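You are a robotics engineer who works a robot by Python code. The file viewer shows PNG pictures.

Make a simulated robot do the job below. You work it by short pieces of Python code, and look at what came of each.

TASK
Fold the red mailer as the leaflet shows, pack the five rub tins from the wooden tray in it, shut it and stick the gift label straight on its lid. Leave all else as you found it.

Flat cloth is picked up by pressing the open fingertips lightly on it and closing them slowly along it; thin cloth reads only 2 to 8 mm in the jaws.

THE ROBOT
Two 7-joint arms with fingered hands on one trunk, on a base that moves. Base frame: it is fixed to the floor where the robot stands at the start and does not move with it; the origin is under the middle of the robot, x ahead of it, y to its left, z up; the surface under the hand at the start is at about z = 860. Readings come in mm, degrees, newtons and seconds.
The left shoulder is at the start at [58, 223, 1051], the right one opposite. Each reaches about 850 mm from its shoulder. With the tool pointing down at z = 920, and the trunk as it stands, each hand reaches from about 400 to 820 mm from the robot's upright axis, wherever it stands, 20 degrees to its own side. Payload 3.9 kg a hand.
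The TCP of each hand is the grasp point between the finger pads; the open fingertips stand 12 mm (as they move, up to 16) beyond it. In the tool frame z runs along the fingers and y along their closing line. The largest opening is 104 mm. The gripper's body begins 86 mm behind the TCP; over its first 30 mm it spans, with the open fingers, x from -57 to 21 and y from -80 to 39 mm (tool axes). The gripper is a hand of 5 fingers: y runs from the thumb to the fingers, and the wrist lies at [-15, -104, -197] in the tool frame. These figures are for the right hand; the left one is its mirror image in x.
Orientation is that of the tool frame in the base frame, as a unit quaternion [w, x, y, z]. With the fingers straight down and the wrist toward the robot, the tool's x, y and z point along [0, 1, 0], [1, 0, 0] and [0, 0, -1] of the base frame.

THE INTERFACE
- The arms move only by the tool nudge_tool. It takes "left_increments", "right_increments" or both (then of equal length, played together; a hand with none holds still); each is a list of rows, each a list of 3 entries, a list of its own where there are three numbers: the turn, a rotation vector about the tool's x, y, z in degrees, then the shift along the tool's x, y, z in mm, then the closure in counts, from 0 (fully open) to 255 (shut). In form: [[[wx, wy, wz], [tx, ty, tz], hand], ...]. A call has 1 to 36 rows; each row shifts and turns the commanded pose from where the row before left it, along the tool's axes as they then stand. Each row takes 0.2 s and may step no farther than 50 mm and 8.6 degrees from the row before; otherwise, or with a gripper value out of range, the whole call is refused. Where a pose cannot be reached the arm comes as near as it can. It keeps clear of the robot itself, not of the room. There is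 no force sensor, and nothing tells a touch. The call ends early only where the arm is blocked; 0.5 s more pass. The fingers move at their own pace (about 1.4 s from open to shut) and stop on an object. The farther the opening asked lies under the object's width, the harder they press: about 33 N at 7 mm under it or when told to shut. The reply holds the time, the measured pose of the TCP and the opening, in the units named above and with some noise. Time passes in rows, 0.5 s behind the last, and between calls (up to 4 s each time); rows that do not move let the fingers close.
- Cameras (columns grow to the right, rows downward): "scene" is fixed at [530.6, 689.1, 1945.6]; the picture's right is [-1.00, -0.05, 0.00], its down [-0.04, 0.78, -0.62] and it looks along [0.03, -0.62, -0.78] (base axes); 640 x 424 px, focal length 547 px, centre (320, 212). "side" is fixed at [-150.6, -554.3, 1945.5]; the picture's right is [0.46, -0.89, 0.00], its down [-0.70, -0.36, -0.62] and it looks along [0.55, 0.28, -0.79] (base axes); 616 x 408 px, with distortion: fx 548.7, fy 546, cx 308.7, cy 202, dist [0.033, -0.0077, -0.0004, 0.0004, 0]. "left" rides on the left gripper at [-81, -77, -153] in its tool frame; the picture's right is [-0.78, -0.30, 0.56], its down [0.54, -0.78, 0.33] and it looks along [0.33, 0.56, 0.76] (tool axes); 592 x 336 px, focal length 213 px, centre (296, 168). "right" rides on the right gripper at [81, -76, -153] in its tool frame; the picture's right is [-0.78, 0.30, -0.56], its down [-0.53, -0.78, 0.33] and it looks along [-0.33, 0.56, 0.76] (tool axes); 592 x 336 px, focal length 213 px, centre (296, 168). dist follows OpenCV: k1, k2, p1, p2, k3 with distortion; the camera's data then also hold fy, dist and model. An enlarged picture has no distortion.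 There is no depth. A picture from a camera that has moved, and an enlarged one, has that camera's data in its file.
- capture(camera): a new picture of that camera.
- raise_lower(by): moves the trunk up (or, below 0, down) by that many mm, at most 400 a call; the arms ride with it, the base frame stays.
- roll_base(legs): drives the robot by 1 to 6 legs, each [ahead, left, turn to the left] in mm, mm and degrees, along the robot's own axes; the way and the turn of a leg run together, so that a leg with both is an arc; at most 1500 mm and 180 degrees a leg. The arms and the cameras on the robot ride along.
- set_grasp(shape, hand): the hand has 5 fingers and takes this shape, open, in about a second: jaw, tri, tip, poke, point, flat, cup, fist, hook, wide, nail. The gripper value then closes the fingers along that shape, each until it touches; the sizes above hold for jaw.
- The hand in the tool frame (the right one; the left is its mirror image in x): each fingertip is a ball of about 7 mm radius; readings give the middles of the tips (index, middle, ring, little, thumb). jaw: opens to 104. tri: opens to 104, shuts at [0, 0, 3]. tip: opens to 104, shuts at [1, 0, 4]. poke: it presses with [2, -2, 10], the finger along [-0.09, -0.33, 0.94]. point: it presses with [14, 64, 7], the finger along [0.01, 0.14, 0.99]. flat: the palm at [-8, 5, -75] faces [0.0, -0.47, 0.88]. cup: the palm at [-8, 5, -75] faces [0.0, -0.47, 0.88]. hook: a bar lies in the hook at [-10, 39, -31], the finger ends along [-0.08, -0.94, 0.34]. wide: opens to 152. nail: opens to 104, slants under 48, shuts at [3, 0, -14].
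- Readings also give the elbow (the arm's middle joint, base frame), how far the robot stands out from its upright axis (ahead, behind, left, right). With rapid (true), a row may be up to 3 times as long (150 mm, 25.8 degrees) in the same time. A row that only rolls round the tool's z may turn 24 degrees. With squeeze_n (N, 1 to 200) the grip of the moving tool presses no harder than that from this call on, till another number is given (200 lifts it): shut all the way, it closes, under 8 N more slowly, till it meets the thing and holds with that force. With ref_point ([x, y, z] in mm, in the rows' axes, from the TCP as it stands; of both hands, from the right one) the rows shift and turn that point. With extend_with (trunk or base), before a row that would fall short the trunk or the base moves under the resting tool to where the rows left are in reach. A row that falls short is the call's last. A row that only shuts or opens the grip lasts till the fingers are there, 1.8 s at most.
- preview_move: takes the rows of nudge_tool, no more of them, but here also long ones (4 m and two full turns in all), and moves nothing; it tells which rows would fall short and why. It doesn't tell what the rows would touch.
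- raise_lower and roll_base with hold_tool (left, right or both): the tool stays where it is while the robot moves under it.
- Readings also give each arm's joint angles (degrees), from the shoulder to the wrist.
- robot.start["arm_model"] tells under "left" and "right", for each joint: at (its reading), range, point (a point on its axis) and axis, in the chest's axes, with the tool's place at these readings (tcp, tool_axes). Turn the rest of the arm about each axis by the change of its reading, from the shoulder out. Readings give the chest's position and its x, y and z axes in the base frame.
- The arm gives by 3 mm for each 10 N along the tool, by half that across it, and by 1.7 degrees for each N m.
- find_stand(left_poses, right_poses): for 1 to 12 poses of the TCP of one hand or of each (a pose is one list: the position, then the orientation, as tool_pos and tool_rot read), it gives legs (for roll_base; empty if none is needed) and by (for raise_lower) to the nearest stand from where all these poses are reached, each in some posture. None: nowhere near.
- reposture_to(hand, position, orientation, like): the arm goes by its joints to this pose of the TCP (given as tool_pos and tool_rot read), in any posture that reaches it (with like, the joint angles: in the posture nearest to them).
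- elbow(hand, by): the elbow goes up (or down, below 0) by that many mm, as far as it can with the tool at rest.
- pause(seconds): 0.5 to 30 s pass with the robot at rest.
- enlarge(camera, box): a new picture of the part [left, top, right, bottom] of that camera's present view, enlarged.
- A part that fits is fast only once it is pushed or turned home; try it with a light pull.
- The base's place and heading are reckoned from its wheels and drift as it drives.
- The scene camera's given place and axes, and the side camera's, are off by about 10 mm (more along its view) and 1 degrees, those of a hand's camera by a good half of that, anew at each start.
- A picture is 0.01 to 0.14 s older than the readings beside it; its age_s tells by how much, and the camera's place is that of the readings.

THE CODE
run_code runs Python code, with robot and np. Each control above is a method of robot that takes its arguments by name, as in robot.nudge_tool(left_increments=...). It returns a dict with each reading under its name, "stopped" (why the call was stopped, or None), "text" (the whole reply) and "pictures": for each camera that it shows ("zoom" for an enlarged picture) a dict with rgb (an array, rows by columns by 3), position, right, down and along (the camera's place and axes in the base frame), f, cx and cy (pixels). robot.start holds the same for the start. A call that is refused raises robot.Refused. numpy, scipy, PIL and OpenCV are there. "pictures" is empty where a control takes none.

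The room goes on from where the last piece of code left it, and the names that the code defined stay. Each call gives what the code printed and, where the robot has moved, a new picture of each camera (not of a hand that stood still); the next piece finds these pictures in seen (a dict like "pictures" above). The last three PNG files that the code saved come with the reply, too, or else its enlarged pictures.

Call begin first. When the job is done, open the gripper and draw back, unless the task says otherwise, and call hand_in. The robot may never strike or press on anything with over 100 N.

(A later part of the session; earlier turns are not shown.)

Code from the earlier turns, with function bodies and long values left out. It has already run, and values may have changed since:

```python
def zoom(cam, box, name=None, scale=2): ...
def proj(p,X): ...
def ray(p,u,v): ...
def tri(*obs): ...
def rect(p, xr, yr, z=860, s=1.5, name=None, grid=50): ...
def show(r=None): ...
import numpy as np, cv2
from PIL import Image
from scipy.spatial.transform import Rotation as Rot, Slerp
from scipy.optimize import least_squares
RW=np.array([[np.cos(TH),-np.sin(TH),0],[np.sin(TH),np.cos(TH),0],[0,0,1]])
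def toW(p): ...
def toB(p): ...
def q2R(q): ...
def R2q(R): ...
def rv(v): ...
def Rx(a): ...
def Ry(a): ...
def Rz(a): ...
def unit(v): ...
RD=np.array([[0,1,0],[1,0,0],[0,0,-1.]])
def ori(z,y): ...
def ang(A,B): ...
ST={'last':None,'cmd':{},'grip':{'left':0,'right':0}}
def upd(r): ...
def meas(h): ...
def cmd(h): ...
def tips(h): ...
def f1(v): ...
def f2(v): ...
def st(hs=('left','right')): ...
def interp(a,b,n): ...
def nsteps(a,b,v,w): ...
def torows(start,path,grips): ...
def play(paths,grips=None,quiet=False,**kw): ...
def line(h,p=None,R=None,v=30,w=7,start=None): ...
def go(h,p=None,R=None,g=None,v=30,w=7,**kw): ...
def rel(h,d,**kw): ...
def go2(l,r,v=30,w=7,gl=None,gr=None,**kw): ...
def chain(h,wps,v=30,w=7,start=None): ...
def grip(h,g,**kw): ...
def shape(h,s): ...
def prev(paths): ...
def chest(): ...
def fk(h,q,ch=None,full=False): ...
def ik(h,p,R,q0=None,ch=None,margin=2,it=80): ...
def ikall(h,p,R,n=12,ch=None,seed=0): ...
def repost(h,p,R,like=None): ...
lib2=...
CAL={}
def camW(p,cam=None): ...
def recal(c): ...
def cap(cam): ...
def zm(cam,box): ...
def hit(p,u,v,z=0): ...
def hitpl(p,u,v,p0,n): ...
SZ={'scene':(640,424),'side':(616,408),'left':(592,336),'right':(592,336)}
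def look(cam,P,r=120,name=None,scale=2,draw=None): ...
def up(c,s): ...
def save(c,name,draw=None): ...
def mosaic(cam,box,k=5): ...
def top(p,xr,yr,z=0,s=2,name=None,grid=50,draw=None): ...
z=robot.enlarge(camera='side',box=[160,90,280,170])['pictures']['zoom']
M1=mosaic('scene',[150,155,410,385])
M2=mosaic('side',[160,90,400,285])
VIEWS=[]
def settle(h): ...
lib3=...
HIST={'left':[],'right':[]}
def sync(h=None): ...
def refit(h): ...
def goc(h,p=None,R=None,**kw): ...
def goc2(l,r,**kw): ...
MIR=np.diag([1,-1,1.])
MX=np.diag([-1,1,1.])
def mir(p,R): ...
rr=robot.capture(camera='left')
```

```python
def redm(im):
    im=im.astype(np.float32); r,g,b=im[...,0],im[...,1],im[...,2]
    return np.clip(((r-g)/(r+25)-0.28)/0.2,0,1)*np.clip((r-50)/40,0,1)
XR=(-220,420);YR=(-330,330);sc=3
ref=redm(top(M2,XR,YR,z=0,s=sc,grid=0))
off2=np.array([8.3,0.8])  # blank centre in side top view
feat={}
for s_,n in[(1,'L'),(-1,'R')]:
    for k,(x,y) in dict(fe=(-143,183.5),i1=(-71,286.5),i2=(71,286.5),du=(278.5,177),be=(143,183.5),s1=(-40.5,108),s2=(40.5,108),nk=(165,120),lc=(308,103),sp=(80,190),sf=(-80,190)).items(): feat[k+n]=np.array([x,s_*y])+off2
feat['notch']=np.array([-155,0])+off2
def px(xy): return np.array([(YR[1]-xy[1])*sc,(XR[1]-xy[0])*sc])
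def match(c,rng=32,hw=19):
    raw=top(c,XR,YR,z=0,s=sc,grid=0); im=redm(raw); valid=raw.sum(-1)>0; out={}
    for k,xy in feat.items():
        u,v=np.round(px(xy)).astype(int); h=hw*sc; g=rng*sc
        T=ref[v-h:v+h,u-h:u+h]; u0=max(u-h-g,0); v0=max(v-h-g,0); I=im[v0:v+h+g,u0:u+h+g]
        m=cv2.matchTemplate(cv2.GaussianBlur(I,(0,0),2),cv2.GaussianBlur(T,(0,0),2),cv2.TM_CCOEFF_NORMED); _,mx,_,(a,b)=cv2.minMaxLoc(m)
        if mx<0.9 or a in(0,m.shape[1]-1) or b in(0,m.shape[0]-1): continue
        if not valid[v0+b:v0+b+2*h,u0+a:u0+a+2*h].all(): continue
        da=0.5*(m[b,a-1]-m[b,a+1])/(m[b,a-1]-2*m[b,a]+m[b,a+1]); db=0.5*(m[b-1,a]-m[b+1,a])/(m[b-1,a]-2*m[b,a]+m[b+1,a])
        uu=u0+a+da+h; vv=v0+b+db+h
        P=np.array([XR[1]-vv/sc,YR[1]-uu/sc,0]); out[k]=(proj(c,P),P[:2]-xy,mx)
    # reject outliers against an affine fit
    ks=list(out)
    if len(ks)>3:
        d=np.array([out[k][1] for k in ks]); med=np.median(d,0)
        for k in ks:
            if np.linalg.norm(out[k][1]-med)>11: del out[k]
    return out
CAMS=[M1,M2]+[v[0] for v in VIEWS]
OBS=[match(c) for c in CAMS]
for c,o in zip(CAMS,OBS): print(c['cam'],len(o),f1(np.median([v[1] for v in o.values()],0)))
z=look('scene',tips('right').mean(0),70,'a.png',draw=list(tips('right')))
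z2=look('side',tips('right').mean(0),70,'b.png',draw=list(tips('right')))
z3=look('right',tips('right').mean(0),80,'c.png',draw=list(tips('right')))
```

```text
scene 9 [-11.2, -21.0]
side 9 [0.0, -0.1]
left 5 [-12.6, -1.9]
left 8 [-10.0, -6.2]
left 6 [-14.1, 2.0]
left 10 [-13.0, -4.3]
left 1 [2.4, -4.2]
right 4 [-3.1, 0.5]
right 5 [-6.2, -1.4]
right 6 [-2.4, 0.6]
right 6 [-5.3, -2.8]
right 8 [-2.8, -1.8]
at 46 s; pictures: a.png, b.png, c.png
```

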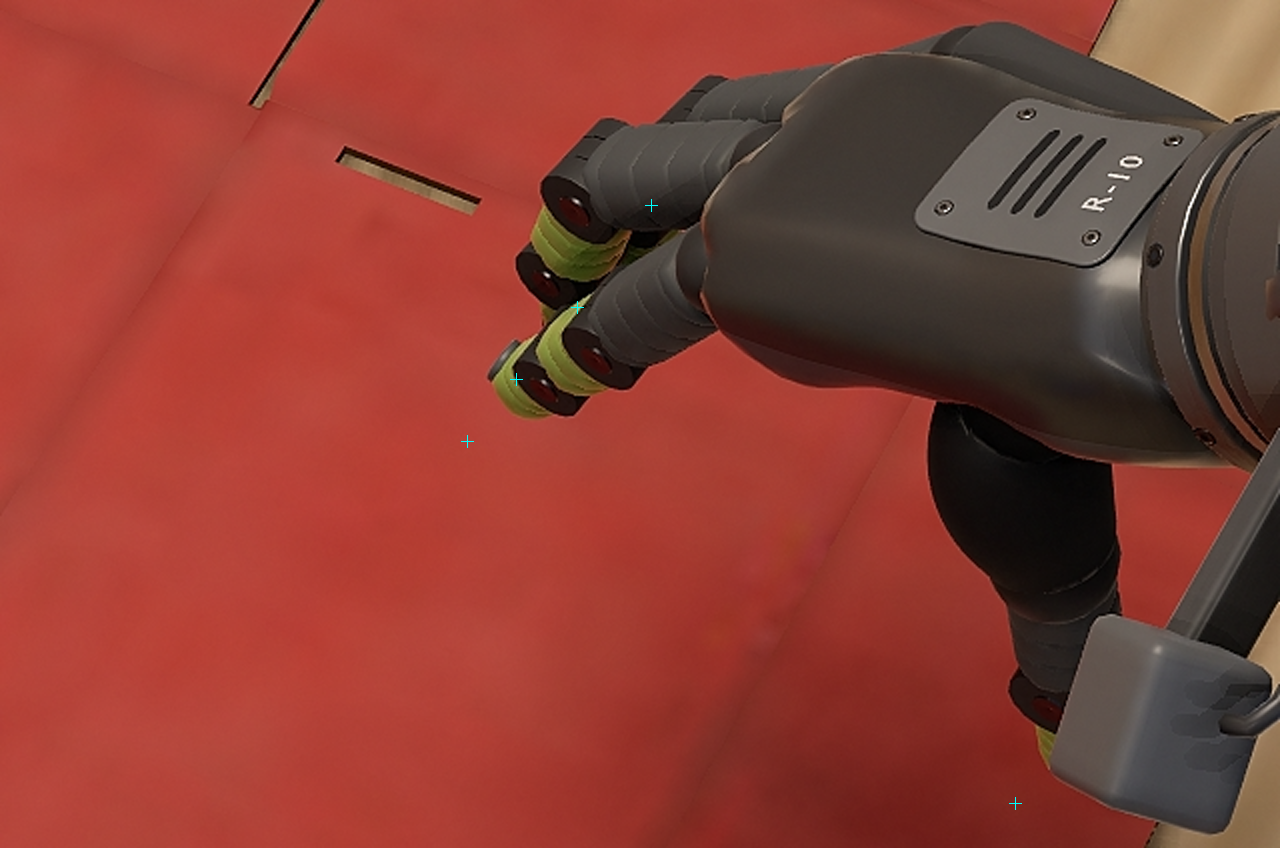

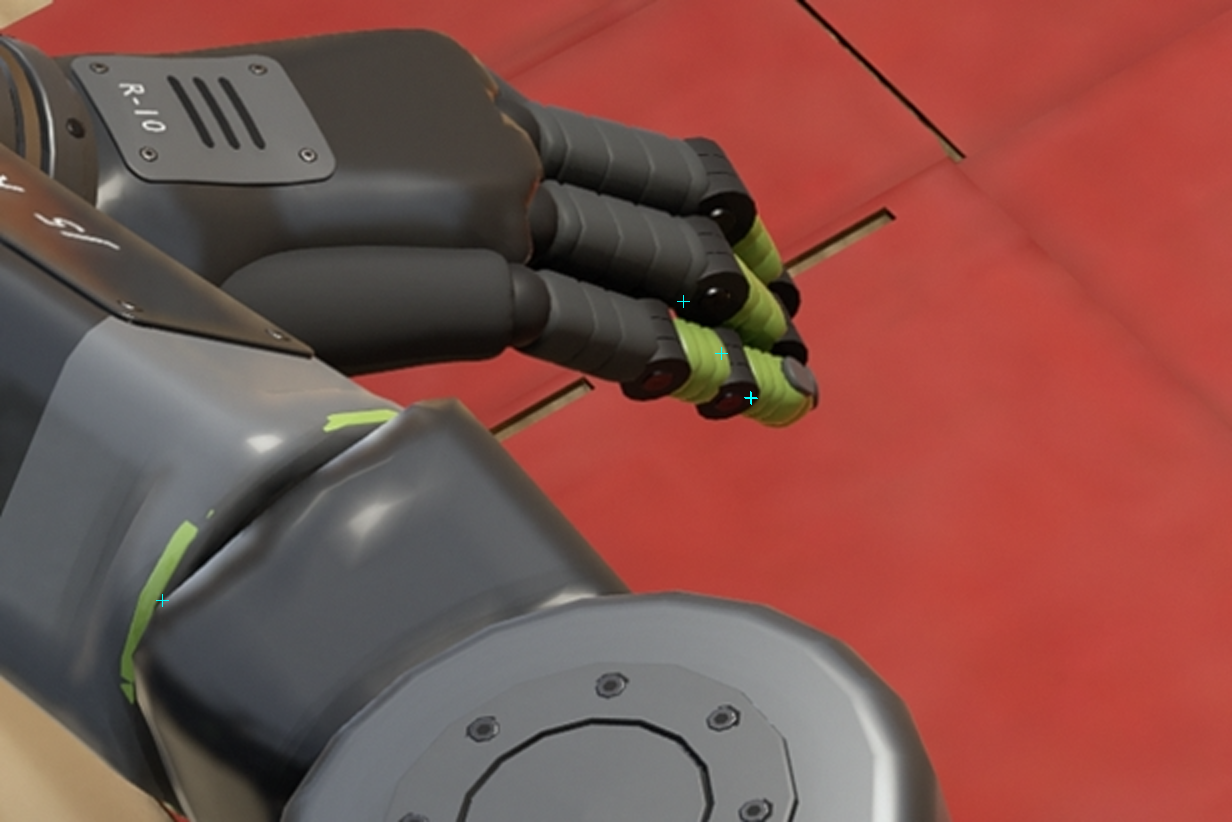

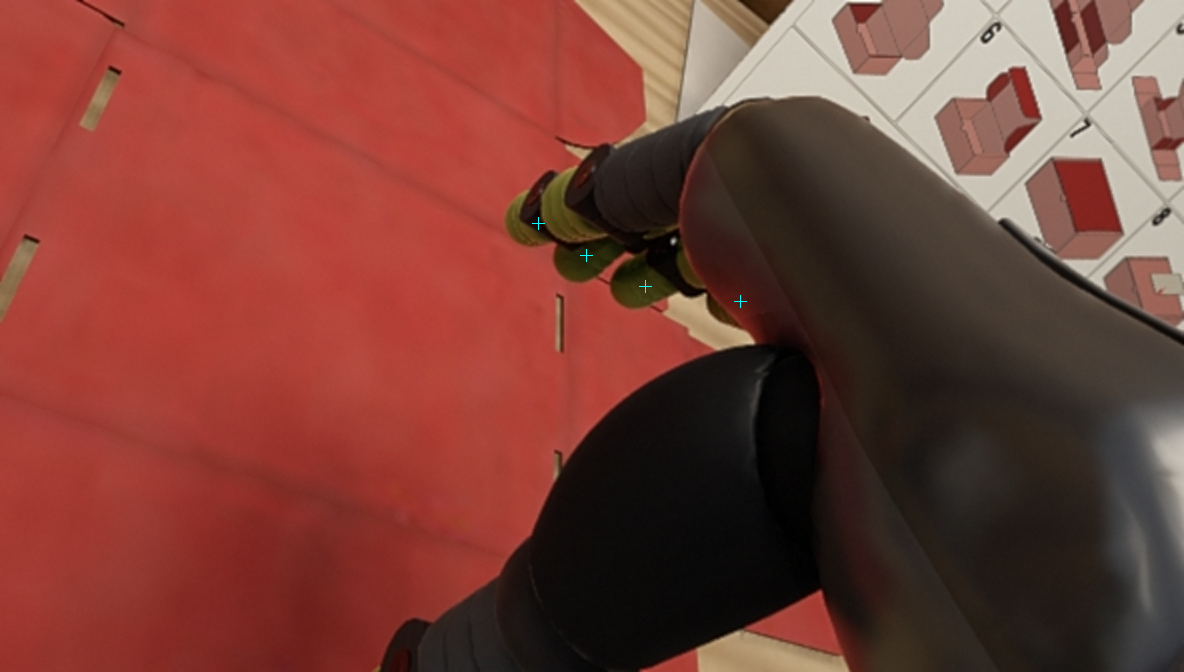

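```python
def match(c,pri,rng=12,hw=15,thr=0.88):
    raw=top(c,XR,YR,z=0,s=sc,grid=0); im=redm(raw); valid=cv2.morphologyEx((raw.sum(-1)>0).astype(np.uint8),cv2.MORPH_CLOSE,np.ones((15,15)))>0; out={}
    dark=cv2.morphologyEx((raw[...,0]<70).astype(np.uint8),cv2.MORPH_OPEN,np.ones((15,15)))>0
    for k,xy in feat.items():
        u,v=np.round(px(xy)).astype(int); h=hw*sc; g=rng*sc; u2,v2=np.round(px(xy+pri)).astype(int)
        T=ref[v-h:v+h,u-h:u+h]; u0=max(u2-h-g,0); v0=max(v2-h-g,0); I=im[v0:v2+h+g,u0:u2+h+g]
        m=cv2.matchTemplate(cv2.GaussianBlur(I,(0,0),2),cv2.GaussianBlur(T,(0,0),2),cv2.TM_CCOEFF_NORMED); _,mx,_,(a,b)=cv2.minMaxLoc(m)
        if mx<thr or a in(0,m.shape[1]-1) or b in(0,m.shape[0]-1): continue
        sl=np.s_[v0+b:v0+b+2*h,u0+a:u0+a+2*h]
        if not valid[sl].all() or dark[sl].any(): continue
        da=0.5*(m[b,a-1]-m[b,a+1])/(m[b,a-1]-2*m[b,a]+m[b,a+1]); db=0.5*(m[b-1,a]-m[b+1,a])/(m[b-1,a]-2*m[b,a]+m[b+1,a])
        uu=u0+a+da+h-(u-px(xy)[0]); vv=v0+b+db+h-(v-px(xy)[1])
        P=np.array([XR[1]-vv/sc,YR[1]-uu/sc,0]); out[k]=(proj(c,P),P[:2]-xy,mx)
    return out
for s_,n in[(1,'L'),(-1,'R')]:
    feat['s1'+n]=np.array([-29,s_*108])+off2; feat['s2'+n]=np.array([29,s_*108])+off2
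    feat['sp'+n]=np.array([78,s_*191])+off2; feat['sf'+n]=np.array([-78,s_*191])+off2
PRI={'scene':(-12,-20),'side':(0,0),'left':(-13,-3),'right':(-4,-1)}
OBS=[match(c,np.array(PRI[c['cam']])) for c in CAMS]
for c,o in zip(CAMS,OBS): print(c['cam'],len(o),f1(np.median([v[1] for v in o.values()],0)))
names=['scene','side','left','right']; FK=list(feat)
TIPOBS=[(z3,tips('right')[1],(582,256)),(z3,tips('right')[2],(638,283)),(z3,tips('right')[0],(531,220))]
def BA():
    nv=len(CAMS)-2
    def unpack(x):
        for i,n in enumerate(names): CAL[n]=x[6*i:6*i+6]
        return x[24:24+3*len(FK)].reshape(-1,3), x[24+3*len(FK):].reshape(nv,6)
    def res(x):
        P,E=unpack(x); o=[]
        for j,(c,ob) in enumerate(zip(CAMS,OBS)):
            c=dict(c)
            if j>=2: e=E[j-2]; c['t0']=c['t0']+e[3:]; c['R0']=rv(e[:3])@c['R0']
            recal(c)
            for k,(uv,_,_) in ob.items():
                X=P[FK.index(k)]; d=(X-c['position'])@c['along']; o+=list((proj(c,X)-uv)*d/c['f']/0.5)
        for c,X,uv in TIPOBS:
            c=recal(dict(c)); d=(X-c['position'])@c['along']; o+=list((proj(c,X)-uv)*d/c['f']/1.0)
        for i,n in enumerate(names):
            s=1 if i<2 else 0.55; o+=list(x[6*i:6*i+3]/(0.8*s))+list(x[6*i+3:6*i+6]/(8*s))
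        o+=list((E[:,:3]/0.2).ravel())+list((E[:,3:]/0.7).ravel())
        o+=list((P[:,2]-3)/30)
        return np.array(o)
    x0=np.r_[np.zeros(24),np.array([[*feat[k],2] for k in FK]).ravel(),np.zeros(6*nv)]
    s=least_squares(res,x0,loss='soft_l1'); P,E=unpack(s.x); print('rms',np.sqrt(np.mean(s.fun**2)))
    return P,E
P,E=BA()
for n in names: print(n,f2(CAL[n]))
for k,p in zip(FK,P): print(k,f1(p),sum(k in o for o in OBS))
```

```text
scene 22 [-12.3, -20.1]
side 23 [0.0, -0.0]
left 10 [-13.4, -2.0]
left 11 [-10.0, -6.3]
left 11 [-14.3, 2.3]
left 16 [-13.1, -4.6]
left 12 [-14.7, -1.7]
right 12 [-2.6, 0.7]
right 11 [-5.7, -0.1]
right 11 [-2.1, 0.3]
right 16 [-4.5, -3.0]
right 14 [-2.8, -2.4]
rms 0.3775846082639451
scene [-0.4, -0.6, 0.55, -0.14, 2.83, -8.72]
side [0.01, -0.21, 0.2, -0.72, 1.64, 5.63]
left [0.22, -0.82, -0.01, -0.61, -3.66, 2.63]
right [-0.1, -0.62, -0.09, 3.47, -0.01, -3.0]
feL [-139.6, 184.6, 2.5] 6
i1L [-67.3, 287.8, 1.8] 4
i2L [73.4, 286.8, 2.2] 5
duL [279.1, 176.7, 2.0] 7
beL [144.7, 183.7, 2.1] 8
s1L [-26.2, 109.2, 1.9] 10
s2L [31.5, 109.1, 2.0] 11
nkL [167.0, 121.8, 1.2] 7
lcL [308.5, 103.2, 1.4] 7
spL [80.3, 191.7, 2.0] 7
sfL [-74.5, 192.3, 1.9] 7
feR [-139.6, -180.8, 2.1] 8
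i1R [-68.2, -283.4, 1.6] 5
i2R [72.5, -283.6, 1.5] 5
duR [278.4, -175.0, 1.5] 7
beR [144.1, -181.1, 1.6] 7
s1R [-26.6, -105.9, 1.7] 9
s2R [31.3, -106.0, 1.7] 10
nkR [166.0, -118.9, 1.3] 7
lcR [308.3, -101.1, 1.0] 7
spR [79.6, -188.6, 1.4] 6
sfR [-75.0, -188.3, 1.6] 8
notch [-151.4, 2.1, 2.1] 11
at 46 s; pictures: none, as the robot has not moved
```

```python
for c in CAMS: recal(c)
p=np.array([0,-60,170.]); xs=unit(M1['position']-p); zz=np.array([0.5,0.78,-0.37]); zz=unit(zz-xs*(zz@xs)); R=np.stack([xs,np.cross(zz,xs),zz],1)
print(prev({'right':line('right',p,R)})[:300])
goc('right',p,R); st('right')
def tooltop(cam,h,name=None,yr=(-120,130),zr=(-210,40),s=3,x=0):
    p,R=meas(h); c=look(cam,p+R@np.array([0,np.mean(yr),np.mean(zr)]),max(yr[1]-yr[0],zr[1]-zr[0])*0.6,scale=1)
    c=dict(c); c['position']=R.T@(c['position']-p)
    for k in['right','down','along']: c[k]=R.T@c[k]
    ys=yr[0]+(np.arange(int((yr[1]-yr[0])*s))+.5)/s; zs=zr[0]+(np.arange(int((zr[1]-zr[0])*s))+.5)/s
    Z,Y=np.meshgrid(zs,ys,indexing='ij'); uv=(proj(c,np.stack([np.full_like(Y,x),Y,Z],-1))-.5).astype(np.float32)
    im=cv2.remap(np.ascontiguousarray(c['rgb']),uv[...,0],uv[...,1],cv2.INTER_CUBIC); ov=im.copy()
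    for y in range(-200,200,20): cv2.line(ov,(int((y-yr[0])*s),0),(int((y-yr[0])*s),9999),(0,255,255),1); cv2.putText(im,str(y),(int((y-yr[0])*s),10),0,0.35,(255,255,255))
    for z in range(-300,200,20): cv2.line(ov,(0,int((z-zr[0])*s)),(9999,int((z-zr[0])*s)),(0,255,255),1); cv2.putText(im,str(z),(0,int((z-zr[0])*s)),0,0.35,(255,255,255))
    im=cv2.addWeighted(im,0.8,ov,0.2,0)
    for t in ST['last'][h+'_fingertips']:
        u=proj(c,np.array(t)); X=hitpl(c,u[0],u[1],[x,0,0],[1,0,0]); cv2.circle(im,(int((X[1]-yr[0])*s),int((X[2]-zr[0])*s)),int(7*s),(255,255,255),1)
    if name: Image.fromarray(im).save(name)
    return im
ims=[];SH={}
for sname,gs in [('jaw',[0,255]),('nail',[0,140,190,255]),('poke',[0]),('point',[0]),('tip',[255]),('tri',[255]),('flat',[0]),('hook',[0])]:
    shape('right',sname)
    for g in gs:
        if g: grip('right',g)
        print(sname,g,ST['last']['right_gripper_width'],ST['last']['right_fingertips']); SH[sname,g]=np.array(ST['last']['right_fingertips'])
        im=tooltop('scene','right',yr=(-100,130),zr=(-170,30),s=2.6); cv2.putText(im,f'{sname} {g}',(40,40),0,0.8,(255,255,0),2); ims.append(im)
for i in range(3): Image.fromarray(np.vstack([np.hstack(ims[4*i:4*i+2]),np.hstack(ims[4*i+2:4*i+4])])).save('abc'[i]+'.png')
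```

```text
every row is in reach
right fingertips at the last pose, as now bent (base frame): [[605.0, -94.0, 1063.0], [607.0, -105.0, 1050.0], [604.0, -117.0, 1039.0], [589.0, -135.0, 1033.0], [531.0, -29.0, 999.0]]
right jaw p [0.5, -60.1, 170.4] err [0.3, -0.1, 0.3] aerr 0.3 z [0.51, 0.77, -0.39] y [0.81, -0.28, 0.51] w 103.9 q [68, 49, -83, 114, -24, -39, 147] elb [-325, -457, 213]
jaw 0 103.9 [[5.8, 58.1, 3.3], [-10.4, 59.0, 3.6], [-27.6, 58.8, -0.7], [-43.3, 57.1, -18.9], [-0.2, -58.7, 2.5]]
jaw 255 0.0 [[5.4, 3.2, 4.4], [-12.2, 2.6, 4.3], [-27.1, 3.9, 0.6], [-43.5, 6.7, -11.5], [0.0, -6.0, 2.8]]
nail 0 95.5 [[1.3, 53.6, 3.6], [-9.7, -5.1, -47.4], [-24.6, -7.8, -53.0], [-36.3, -10.5, -58.9], [-1.0, -51.7, 4.2]]
nail 140 46.4 [[0.3, 30.4, -13.8], [-9.2, -4.0, -46.7], [-25.2, -7.2, -56.9], [-36.7, -8.1, -61.2], [1.0, -31.1, -14.2]]
nail 190 26.8 [[2.5, 20.2, -14.1], [-9.2, -4.0, -46.7], [-25.1, -7.1, -54.7], [-36.3, -8.3, -61.7], [2.3, -20.8, -14.7]]
nail 255 0.0 [[3.9, 4.7, -12.6], [-9.2, -4.0, -46.7], [-25.1, -7.1, -54.7], [-37.1, -8.0, -61.6], [0.8, -7.0, -14.3]]
poke 0 0.0 [[2.4, 5.8, 4.7], [-9.2, -4.0, -45.3], [-25.3, -6.7, -52.5], [-38.3, -8.3, -56.0], [9.8, 1.2, -39.2]]
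point 0 0.0 [[13.4, 62.5, 0.5], [-8.7, -7.9, -52.2], [-25.3, -10.9, -56.9], [-38.6, -11.7, -61.3], [19.0, 34.2, -27.4]]
tip 255 0.1 [[1.8, 2.2, 2.7], [-9.2, -4.1, -47.0], [-24.5, -6.7, -54.5], [-35.7, -9.2, -62.7], [0.3, -9.3, 4.0]]
tri 255 21.1 [[7.7, 49.5, 5.8], [-9.8, 2.5, 4.3], [-24.6, -7.2, -54.8], [-35.7, -7.7, -61.9], [0.9, -3.9, 2.2]]
flat 0 96.3 [[12.1, 94.5, -22.9], [-10.4, 101.2, -14.1], [-32.0, 90.0, -16.5], [-53.5, 69.7, -29.5], [44.8, 52.8, -45.6]]
hook 0 40.0 [[8.8, 36.7, -13.6], [-9.9, 41.6, -7.7], [-27.2, 36.0, -12.9], [-47.0, 25.9, -28.7], [49.0, 50.0, -42.3]]
at 80 s; pictures: scene, right, side, a.png, b.png, c.png
```

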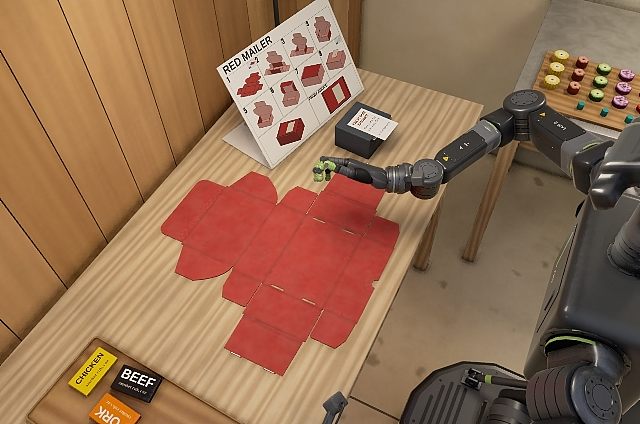

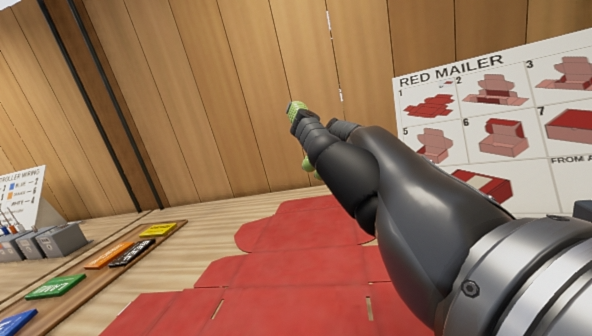

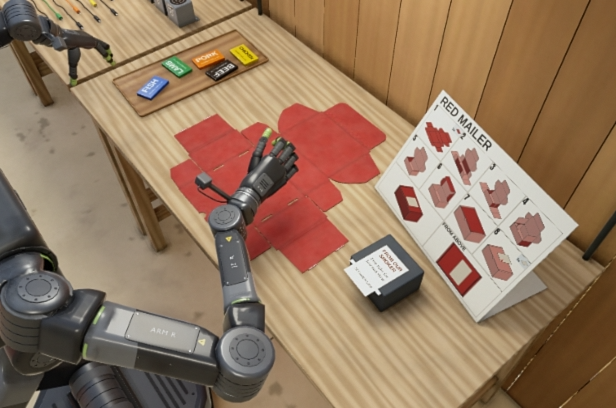

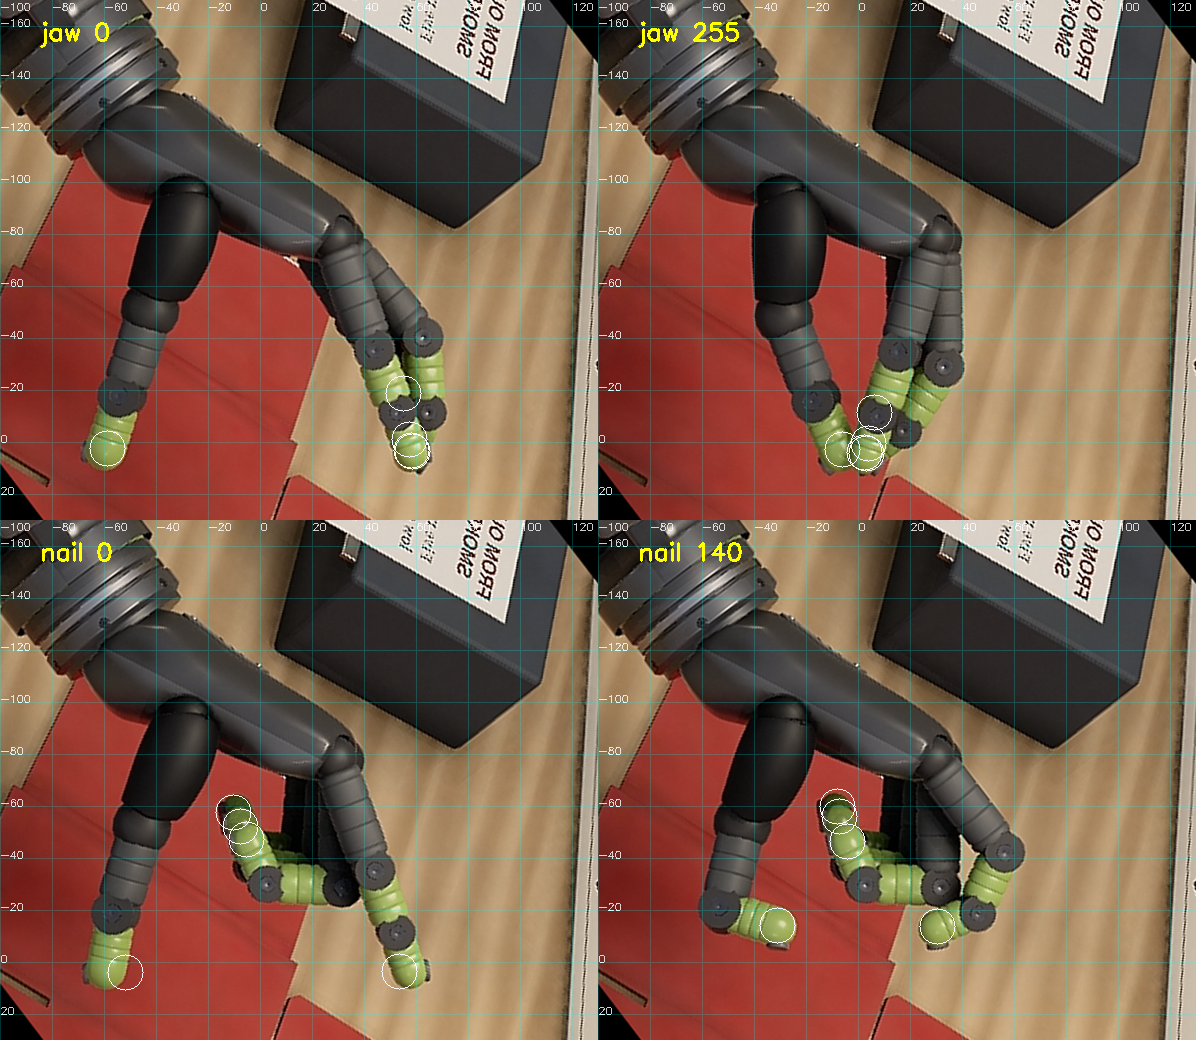

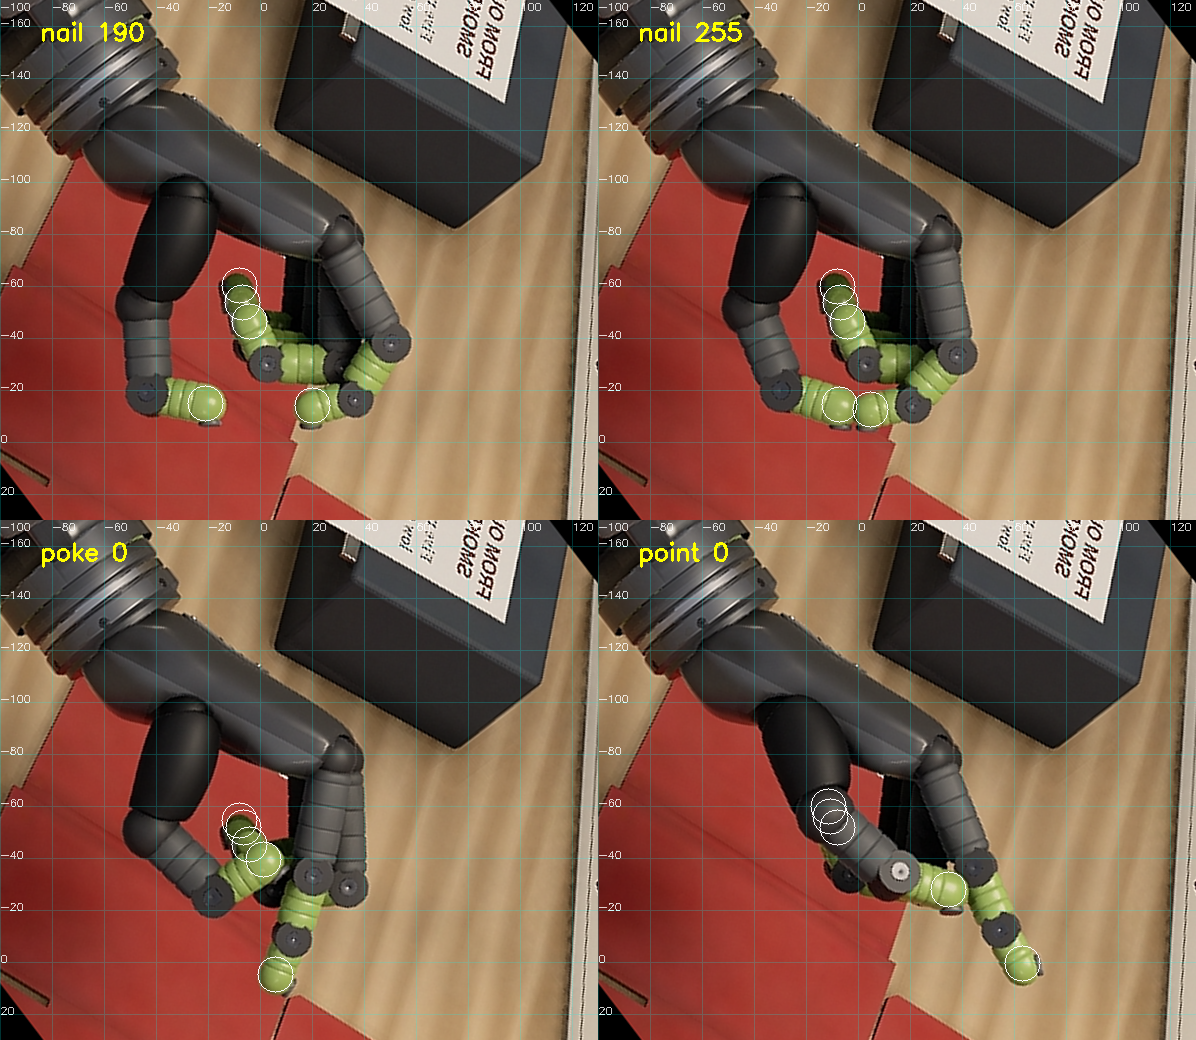

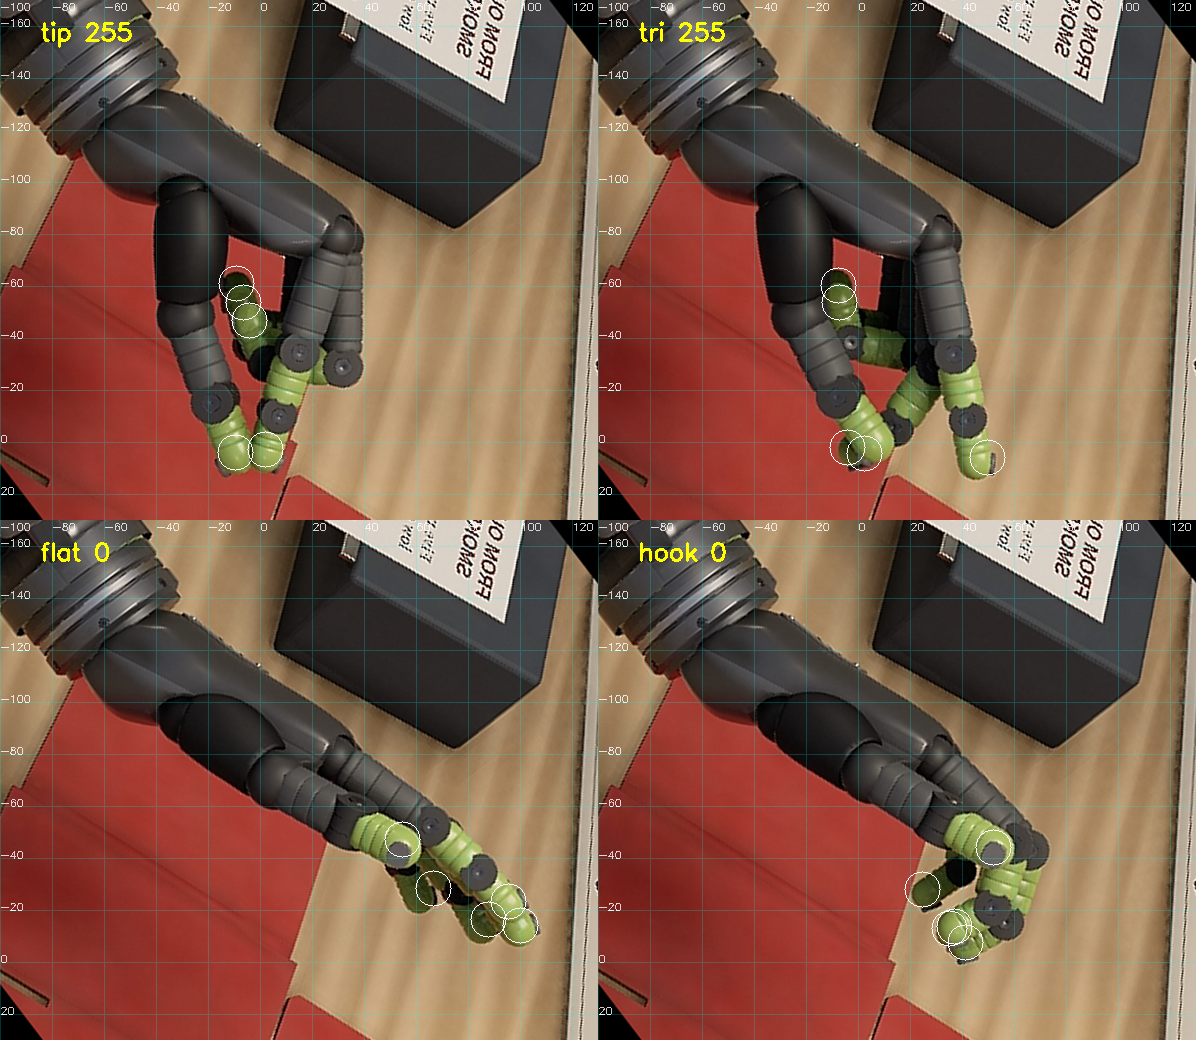

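```python
lib4=r'''
# blank model: z=0 is the top (inner) face; panels: name:(parent, hinge point, axis(fold positive), outline)
def _m(pts): return [(x,-y) for x,y in pts]
A_=76.5;B_=112.3;HF=160.0;HB=160.5;LD=310.0
PAN={'base':(None,None,None,[(-A_,-B_),(-A_,B_),(A_,B_),(A_,-B_)]),
'front':('base',(-A_,0),(0,1,0),[(-A_,-111),(-A_,111),(-HF,111),(-HF,-111)]),
'back':('base',(A_,0),(0,-1,0),[(A_,-111),(A_,111),(HB,111),(HB,-111)]),
'lid':('back',(HB,0),(0,-1,0),[(HB,-103),(HB,103),(LD,103),(LD,-103)]),
'tuck':('lid',(LD,0),(0,-1,0),[(LD,-97.5),(LD,97.5),(368,97.5),(379,93),(384,81),(384,-81),(379,-93),(368,-97.5)])}
for s_,n_ in[(1,'L'),(-1,'R')]:
    f_=(lambda p:p) if s_==1 else _m
    PAN['fe'+n_]=('front',(0,s_*111),(s_,0,0),f_([(-79,111),(-79,178),(-84,182.5),(-141.5,182.5),(-155,158),(-158,111)]))
    PAN['be'+n_]=('back',(0,s_*111),(s_,0,0),f_([(79,111),(79,178),(84,182.5),(141.5,182.5),(155,158),(158,111)]))
    PAN['out'+n_]=('base',(0,s_*B_),(s_,0,0),f_([(-77.5,B_),(-77.5,197.5),(77.5,197.5),(77.5,B_)]))
    PAN['sp'+n_]=('out'+n_,(0,s_*197.5),(s_,0,0),f_([(-73.5,197.5),(-73.5,203),(73.5,203),(73.5,197.5)]))
    PAN['in'+n_]=('sp'+n_,(0,s_*203),(s_,0,0),f_([(-73.5,203),(-70.5,285),(70.5,285),(73.5,203)]))
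    PAN['du'+n_]=('lid',(0,s_*103),(s_,0,0),f_([(162,103),(163.5,115),(168,127),(177,140),(189,152),(206,164),(225,176),(277,176),(303.5,103)]))
BOX={'x':2.5,'y':1.6,'z':1.7,'yaw':0.,'pitch':0.,'roll':0.}
for k_ in PAN:
    if k_!='base': BOX[k_]=0.
def boxT(B=None):
    B=B or BOX; T={'base':(Rz(B['yaw'])@Ry(B['pitch'])@Rx(B['roll']),np.array([B['x'],B['y'],B['z']]))}
    for k,(par,hp,ax,_) in PAN.items():
        if par is None: continue
        R,t=T[par]; Rh=rv(np.array(ax)*B[k]); hp=np.array([*hp,0.]); T[k]=(R@Rh,t+R@(hp-Rh@hp))
    return T
def bp(panel,x,y,z=0,B=None,**kw):
    B=dict(B or BOX); B.update(kw); R,t=boxT(B)[panel]; return t+R@np.array([x,y,z],float)
def wire(B=None,only=None,**kw):
    B=dict(B or BOX); B.update(kw); T=boxT(B); o=[]
    for k,(_,_,_,pl) in PAN.items():
        if only and k not in only: continue
        R,t=T[k]; P=np.array([[x,y,0] for x,y in pl+[pl[0]]],float); o.append(P@R.T+t)
    return o
def fitbox(obs,free,B=None,apply=True):
    """obs: (cam, panel, (x,y[,z]), (u,v))"""
    B0=dict(B or BOX)
    def res(x):
        b=dict(B0); b.update(dict(zip(free,x))); T=boxT(b); o=[]
        for c,k,xy,uv in obs:
            R,t=T[k]; X=t+R@np.array((list(xy)+[0])[:3],float); o+=list((proj(c,X)-uv)*((X-c['position'])@c['along'])/c['f'])
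        return np.r_[o,0.002*(x-np.array([B0[k] for k in free]))]
    s=least_squares(res,np.array([B0[k] for k in free],float),loss='soft_l1'); out=dict(zip(free,[round(float(v),1) for v in s.x]))
    print(out,'res',f1(np.linalg.norm(s.fun[:2*len(obs)].reshape(-1,2),axis=1)))
    if apply: BOX.update(out)
    return out
def two(P=(0,0,40),r=170,ov=True,extra=None,**kw):
    d=(wire(**kw) if ov else [])+(extra or [])
    global CA,CB
    CA=look('scene',P,r,'a.png',draw=d); CB=look('side',P,r,'b.png',draw=d)
'''
open('lib4.py','w').write(lib4); exec(lib4)
M1=mosaic('scene',[150,155,410,385]) if False else M1
top(M1,(-180,400),(-310,310),z=1.7,s=2,name='a.png',draw=wire(),grid=0); top(M2,(-230,100),(-310,20),z=1.7,s=4,name='b.png',draw=wire(),grid=50);
```

```text
at 80 s; pictures: a.png, b.png
```

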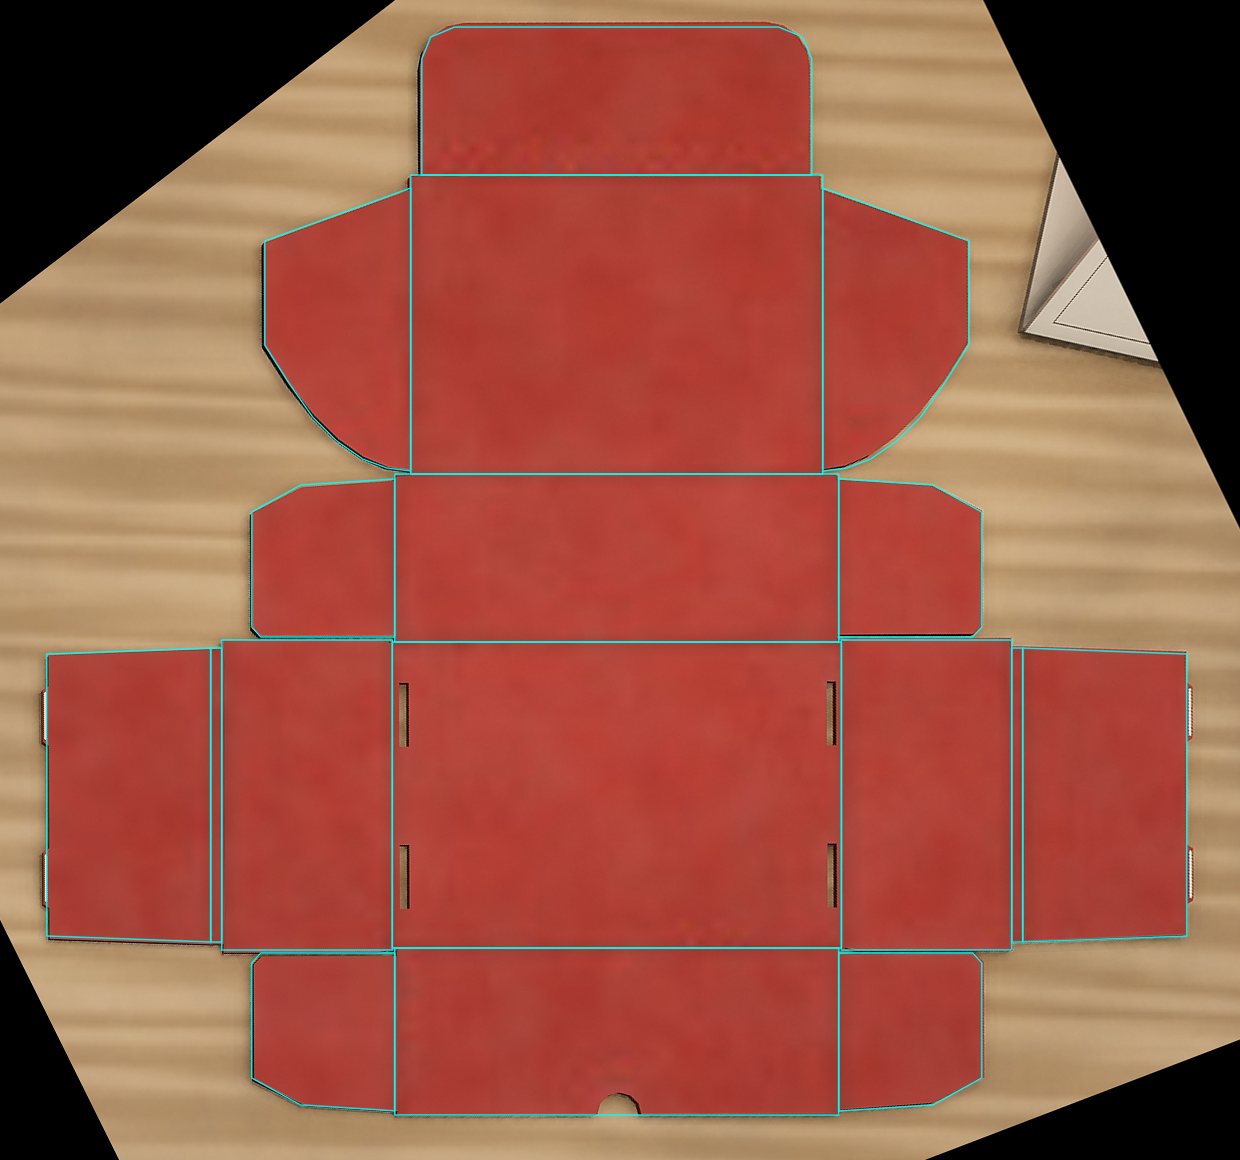

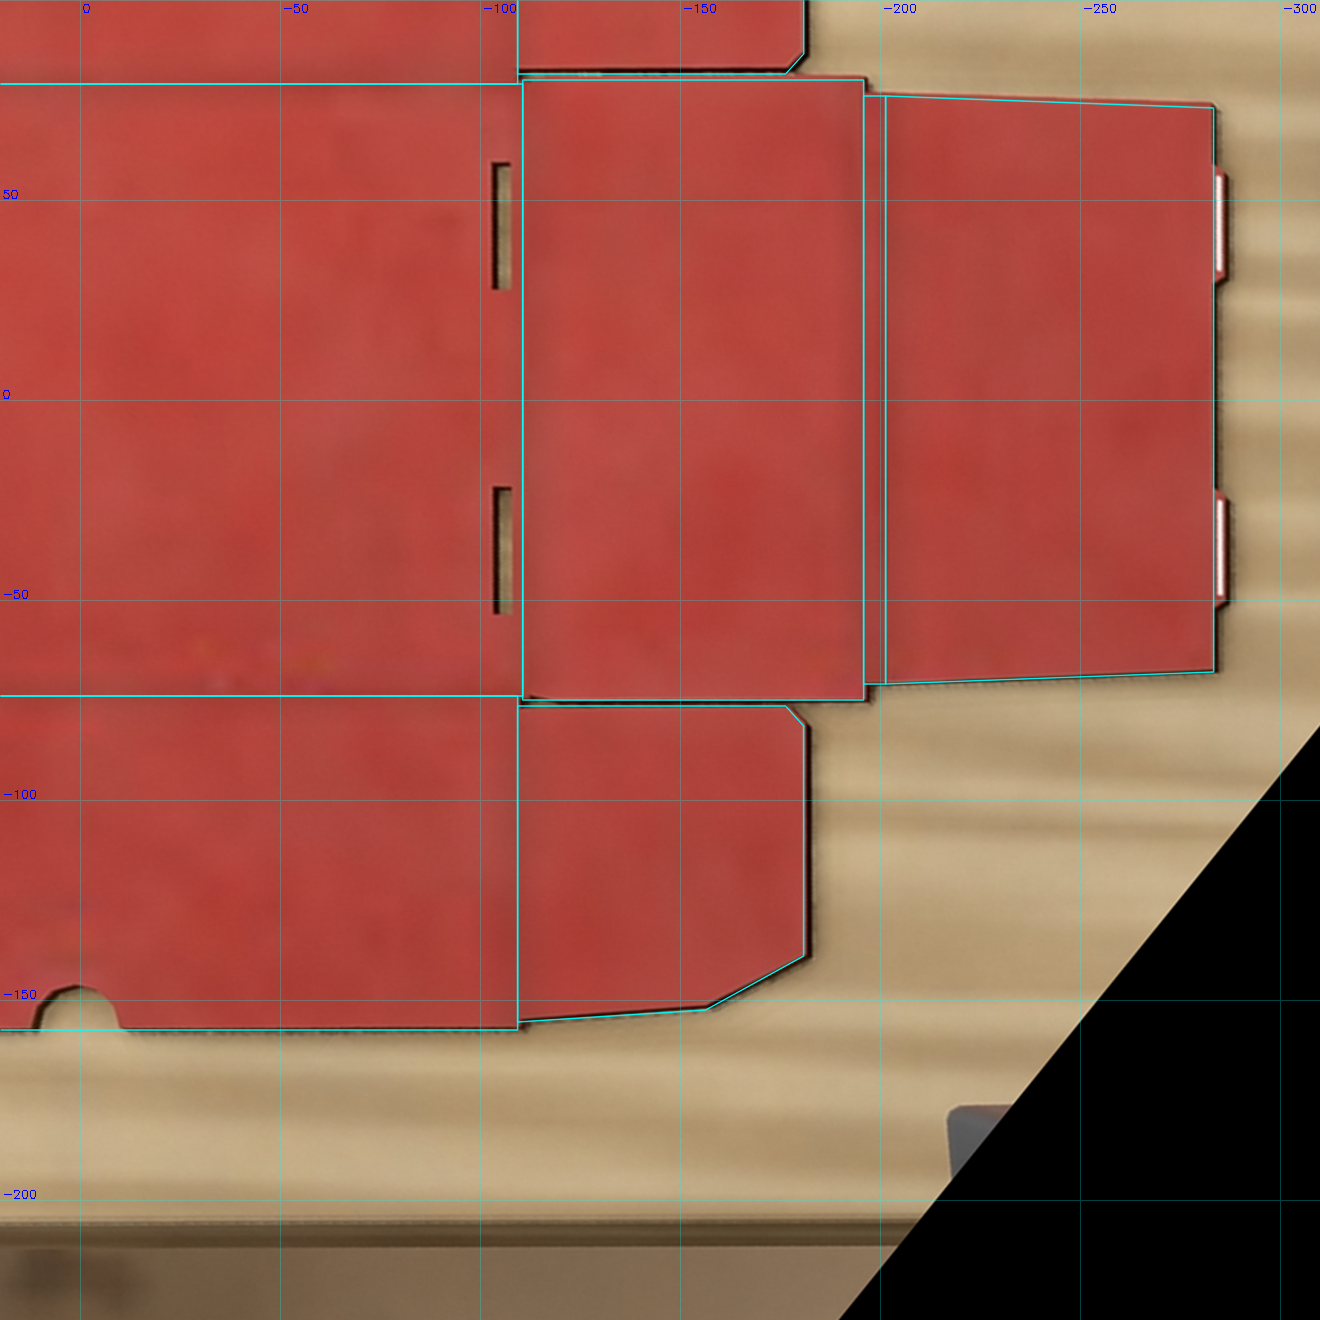

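```python
BOX['yaw']=0.2
def tp(h,pt): # tool point given for the right hand
    pt=np.array(pt,float); return pt*[-1,1,1] if h=='left' else pt
def at(h,pt,P,R): return np.asarray(P,float)-R@tp(h,pt), R
POKE=(2.4,5.8,4.7); POINT=(13.4,62.5,0.5)
def ptnow(h,pt): p,R=meas(h); return p+R@tp(h,pt)
def ptcmd(h,pt): p,R=cmd(h); return p+R@tp(h,pt)
shape('right','nail'); grip('right',145)
goc('right',(-150,-60,60),RD)
shape('left','poke')
RL=Rz(-55)@RD
goc('left',*at('left',POKE,(-25,65,60),RL))
goc('left',*at('left',POKE,(-25,65,16),RL),v=20)
st(); print(ST['last']['left_fingertips'],ST['last']['right_fingertips'])
for z in [11,9,8,7,6,5]:
    go('left',*at('left',POKE,(-25,65,z),RL)); print(z,f1(ptnow('left',POKE)),f1(tips('left')[0]),ST['last']['left_fingertips'][0])
```

```text
left poke p [-27.0, 71.0, 20.5] err [-0.2, -0.0, -0.1] aerr 0.3 z [0.0, 0.0, -1.0] y [0.57, -0.82, 0.0] w 0.0 q [95, 35, -107, 92, 90, -37, 1] elb [-254, 394, 302]
right nail p [-149.6, -59.8, 59.1] err [0.7, -0.1, -1.1] aerr 0.2 z [-0.0, -0.0, -1.0] y [1.0, 0.0, -0.0] w 44.4 q [102, 30, -107, 127, 51, -82, 104] elb [-243, -369, 334]
[[-2.1, 0.3, 3.6], [8.9, -3.9, -46.6], [25.3, -7.2, -55.4], [37.6, -7.7, -60.0], [-5.5, -2.8, -41.0]] [[0.5, 29.9, -14.5], [-9.5, -3.8, -47.1], [-25.4, -7.7, -56.5], [-36.3, -8.3, -62.6], [0.6, -30.0, -14.8]]
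11 [-24.6, 65.7, 11.4] [-27.5, 70.4, 12.5] [-2.1, 0.3, 3.6]
9 [-26.0, 64.3, 10.8] [-28.9, 69.0, 11.9] [-2.1, 0.3, 3.6]
8 [-25.7, 64.0, 10.3] [-28.6, 68.7, 11.4] [-2.1, 0.3, 3.6]
7 [-25.0, 63.9, 8.8] [-27.9, 68.6, 9.9] [-2.1, 0.3, 3.6]
6 [-24.9, 63.5, 8.8] [-27.7, 68.2, 9.9] [-2.1, 0.3, 3.6]
5 [-24.8, 63.9, 8.2] [-30.4, 69.7, 11.1] [-3.7, -2.2, 1.8]
at 98 s; pictures: scene, right, left, side
```

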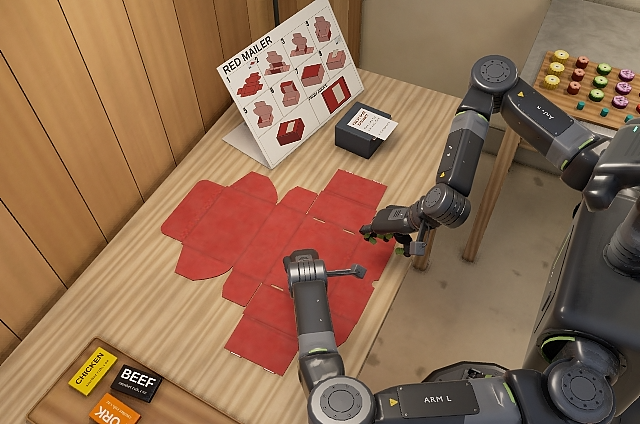

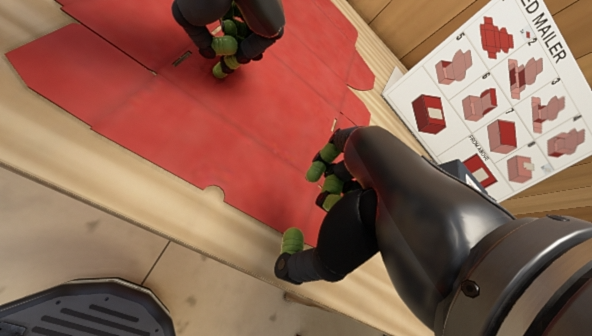

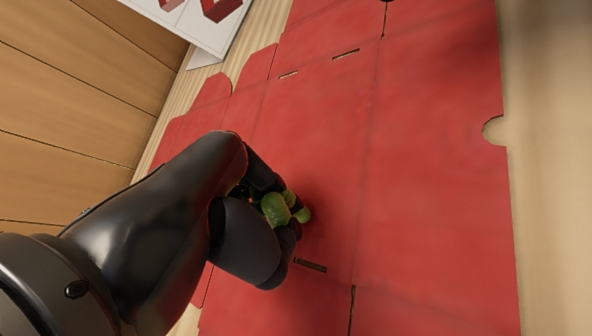

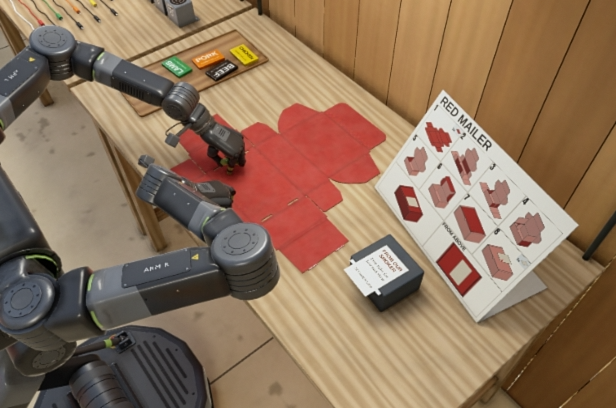

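```python
POKE=(2.3,0.3,3.6); NTH=(0.6,-30.5,-14.5)
RN=Ry(-4)@RD
goc('right',*at('right',NTH,(-173,-60,16),RN),v=15)
for z in [11,9.5,8.5,7.5,6.5]:
    go('right',*at('right',NTH,(-173,-60,z),RN)); print(z,f1(ptnow('right',NTH)),ST['last']['right_fingertips'][4],ST['last']['right_fingertips'][0])
look('right',(-165,-60,5),30,'a.png'); look('scene',(-150,-60,5),30,'b.png');look('left',(-150,-60,5),50,'c.png');
```

```text
11 [-171.9, -61.7, 12.1] [0.6, -30.0, -14.8] [0.5, 29.9, -14.5]
9.5 [-173.7, -61.5, 9.0] [0.6, -30.0, -14.8] [0.5, 29.9, -14.5]
8.5 [-173.2, -60.7, 8.4] [0.6, -30.0, -14.8] [0.5, 29.9, -14.5]
7.5 [-174.4, -61.1, 7.4] [0.6, -30.0, -14.8] [0.5, 29.9, -14.5]
6.5 [-174.1, -60.7, 7.3] [0.6, -30.0, -14.8] [0.5, 29.9, -14.5]
at 102 s; pictures: scene, right, side, a.png, b.png, c.png
```

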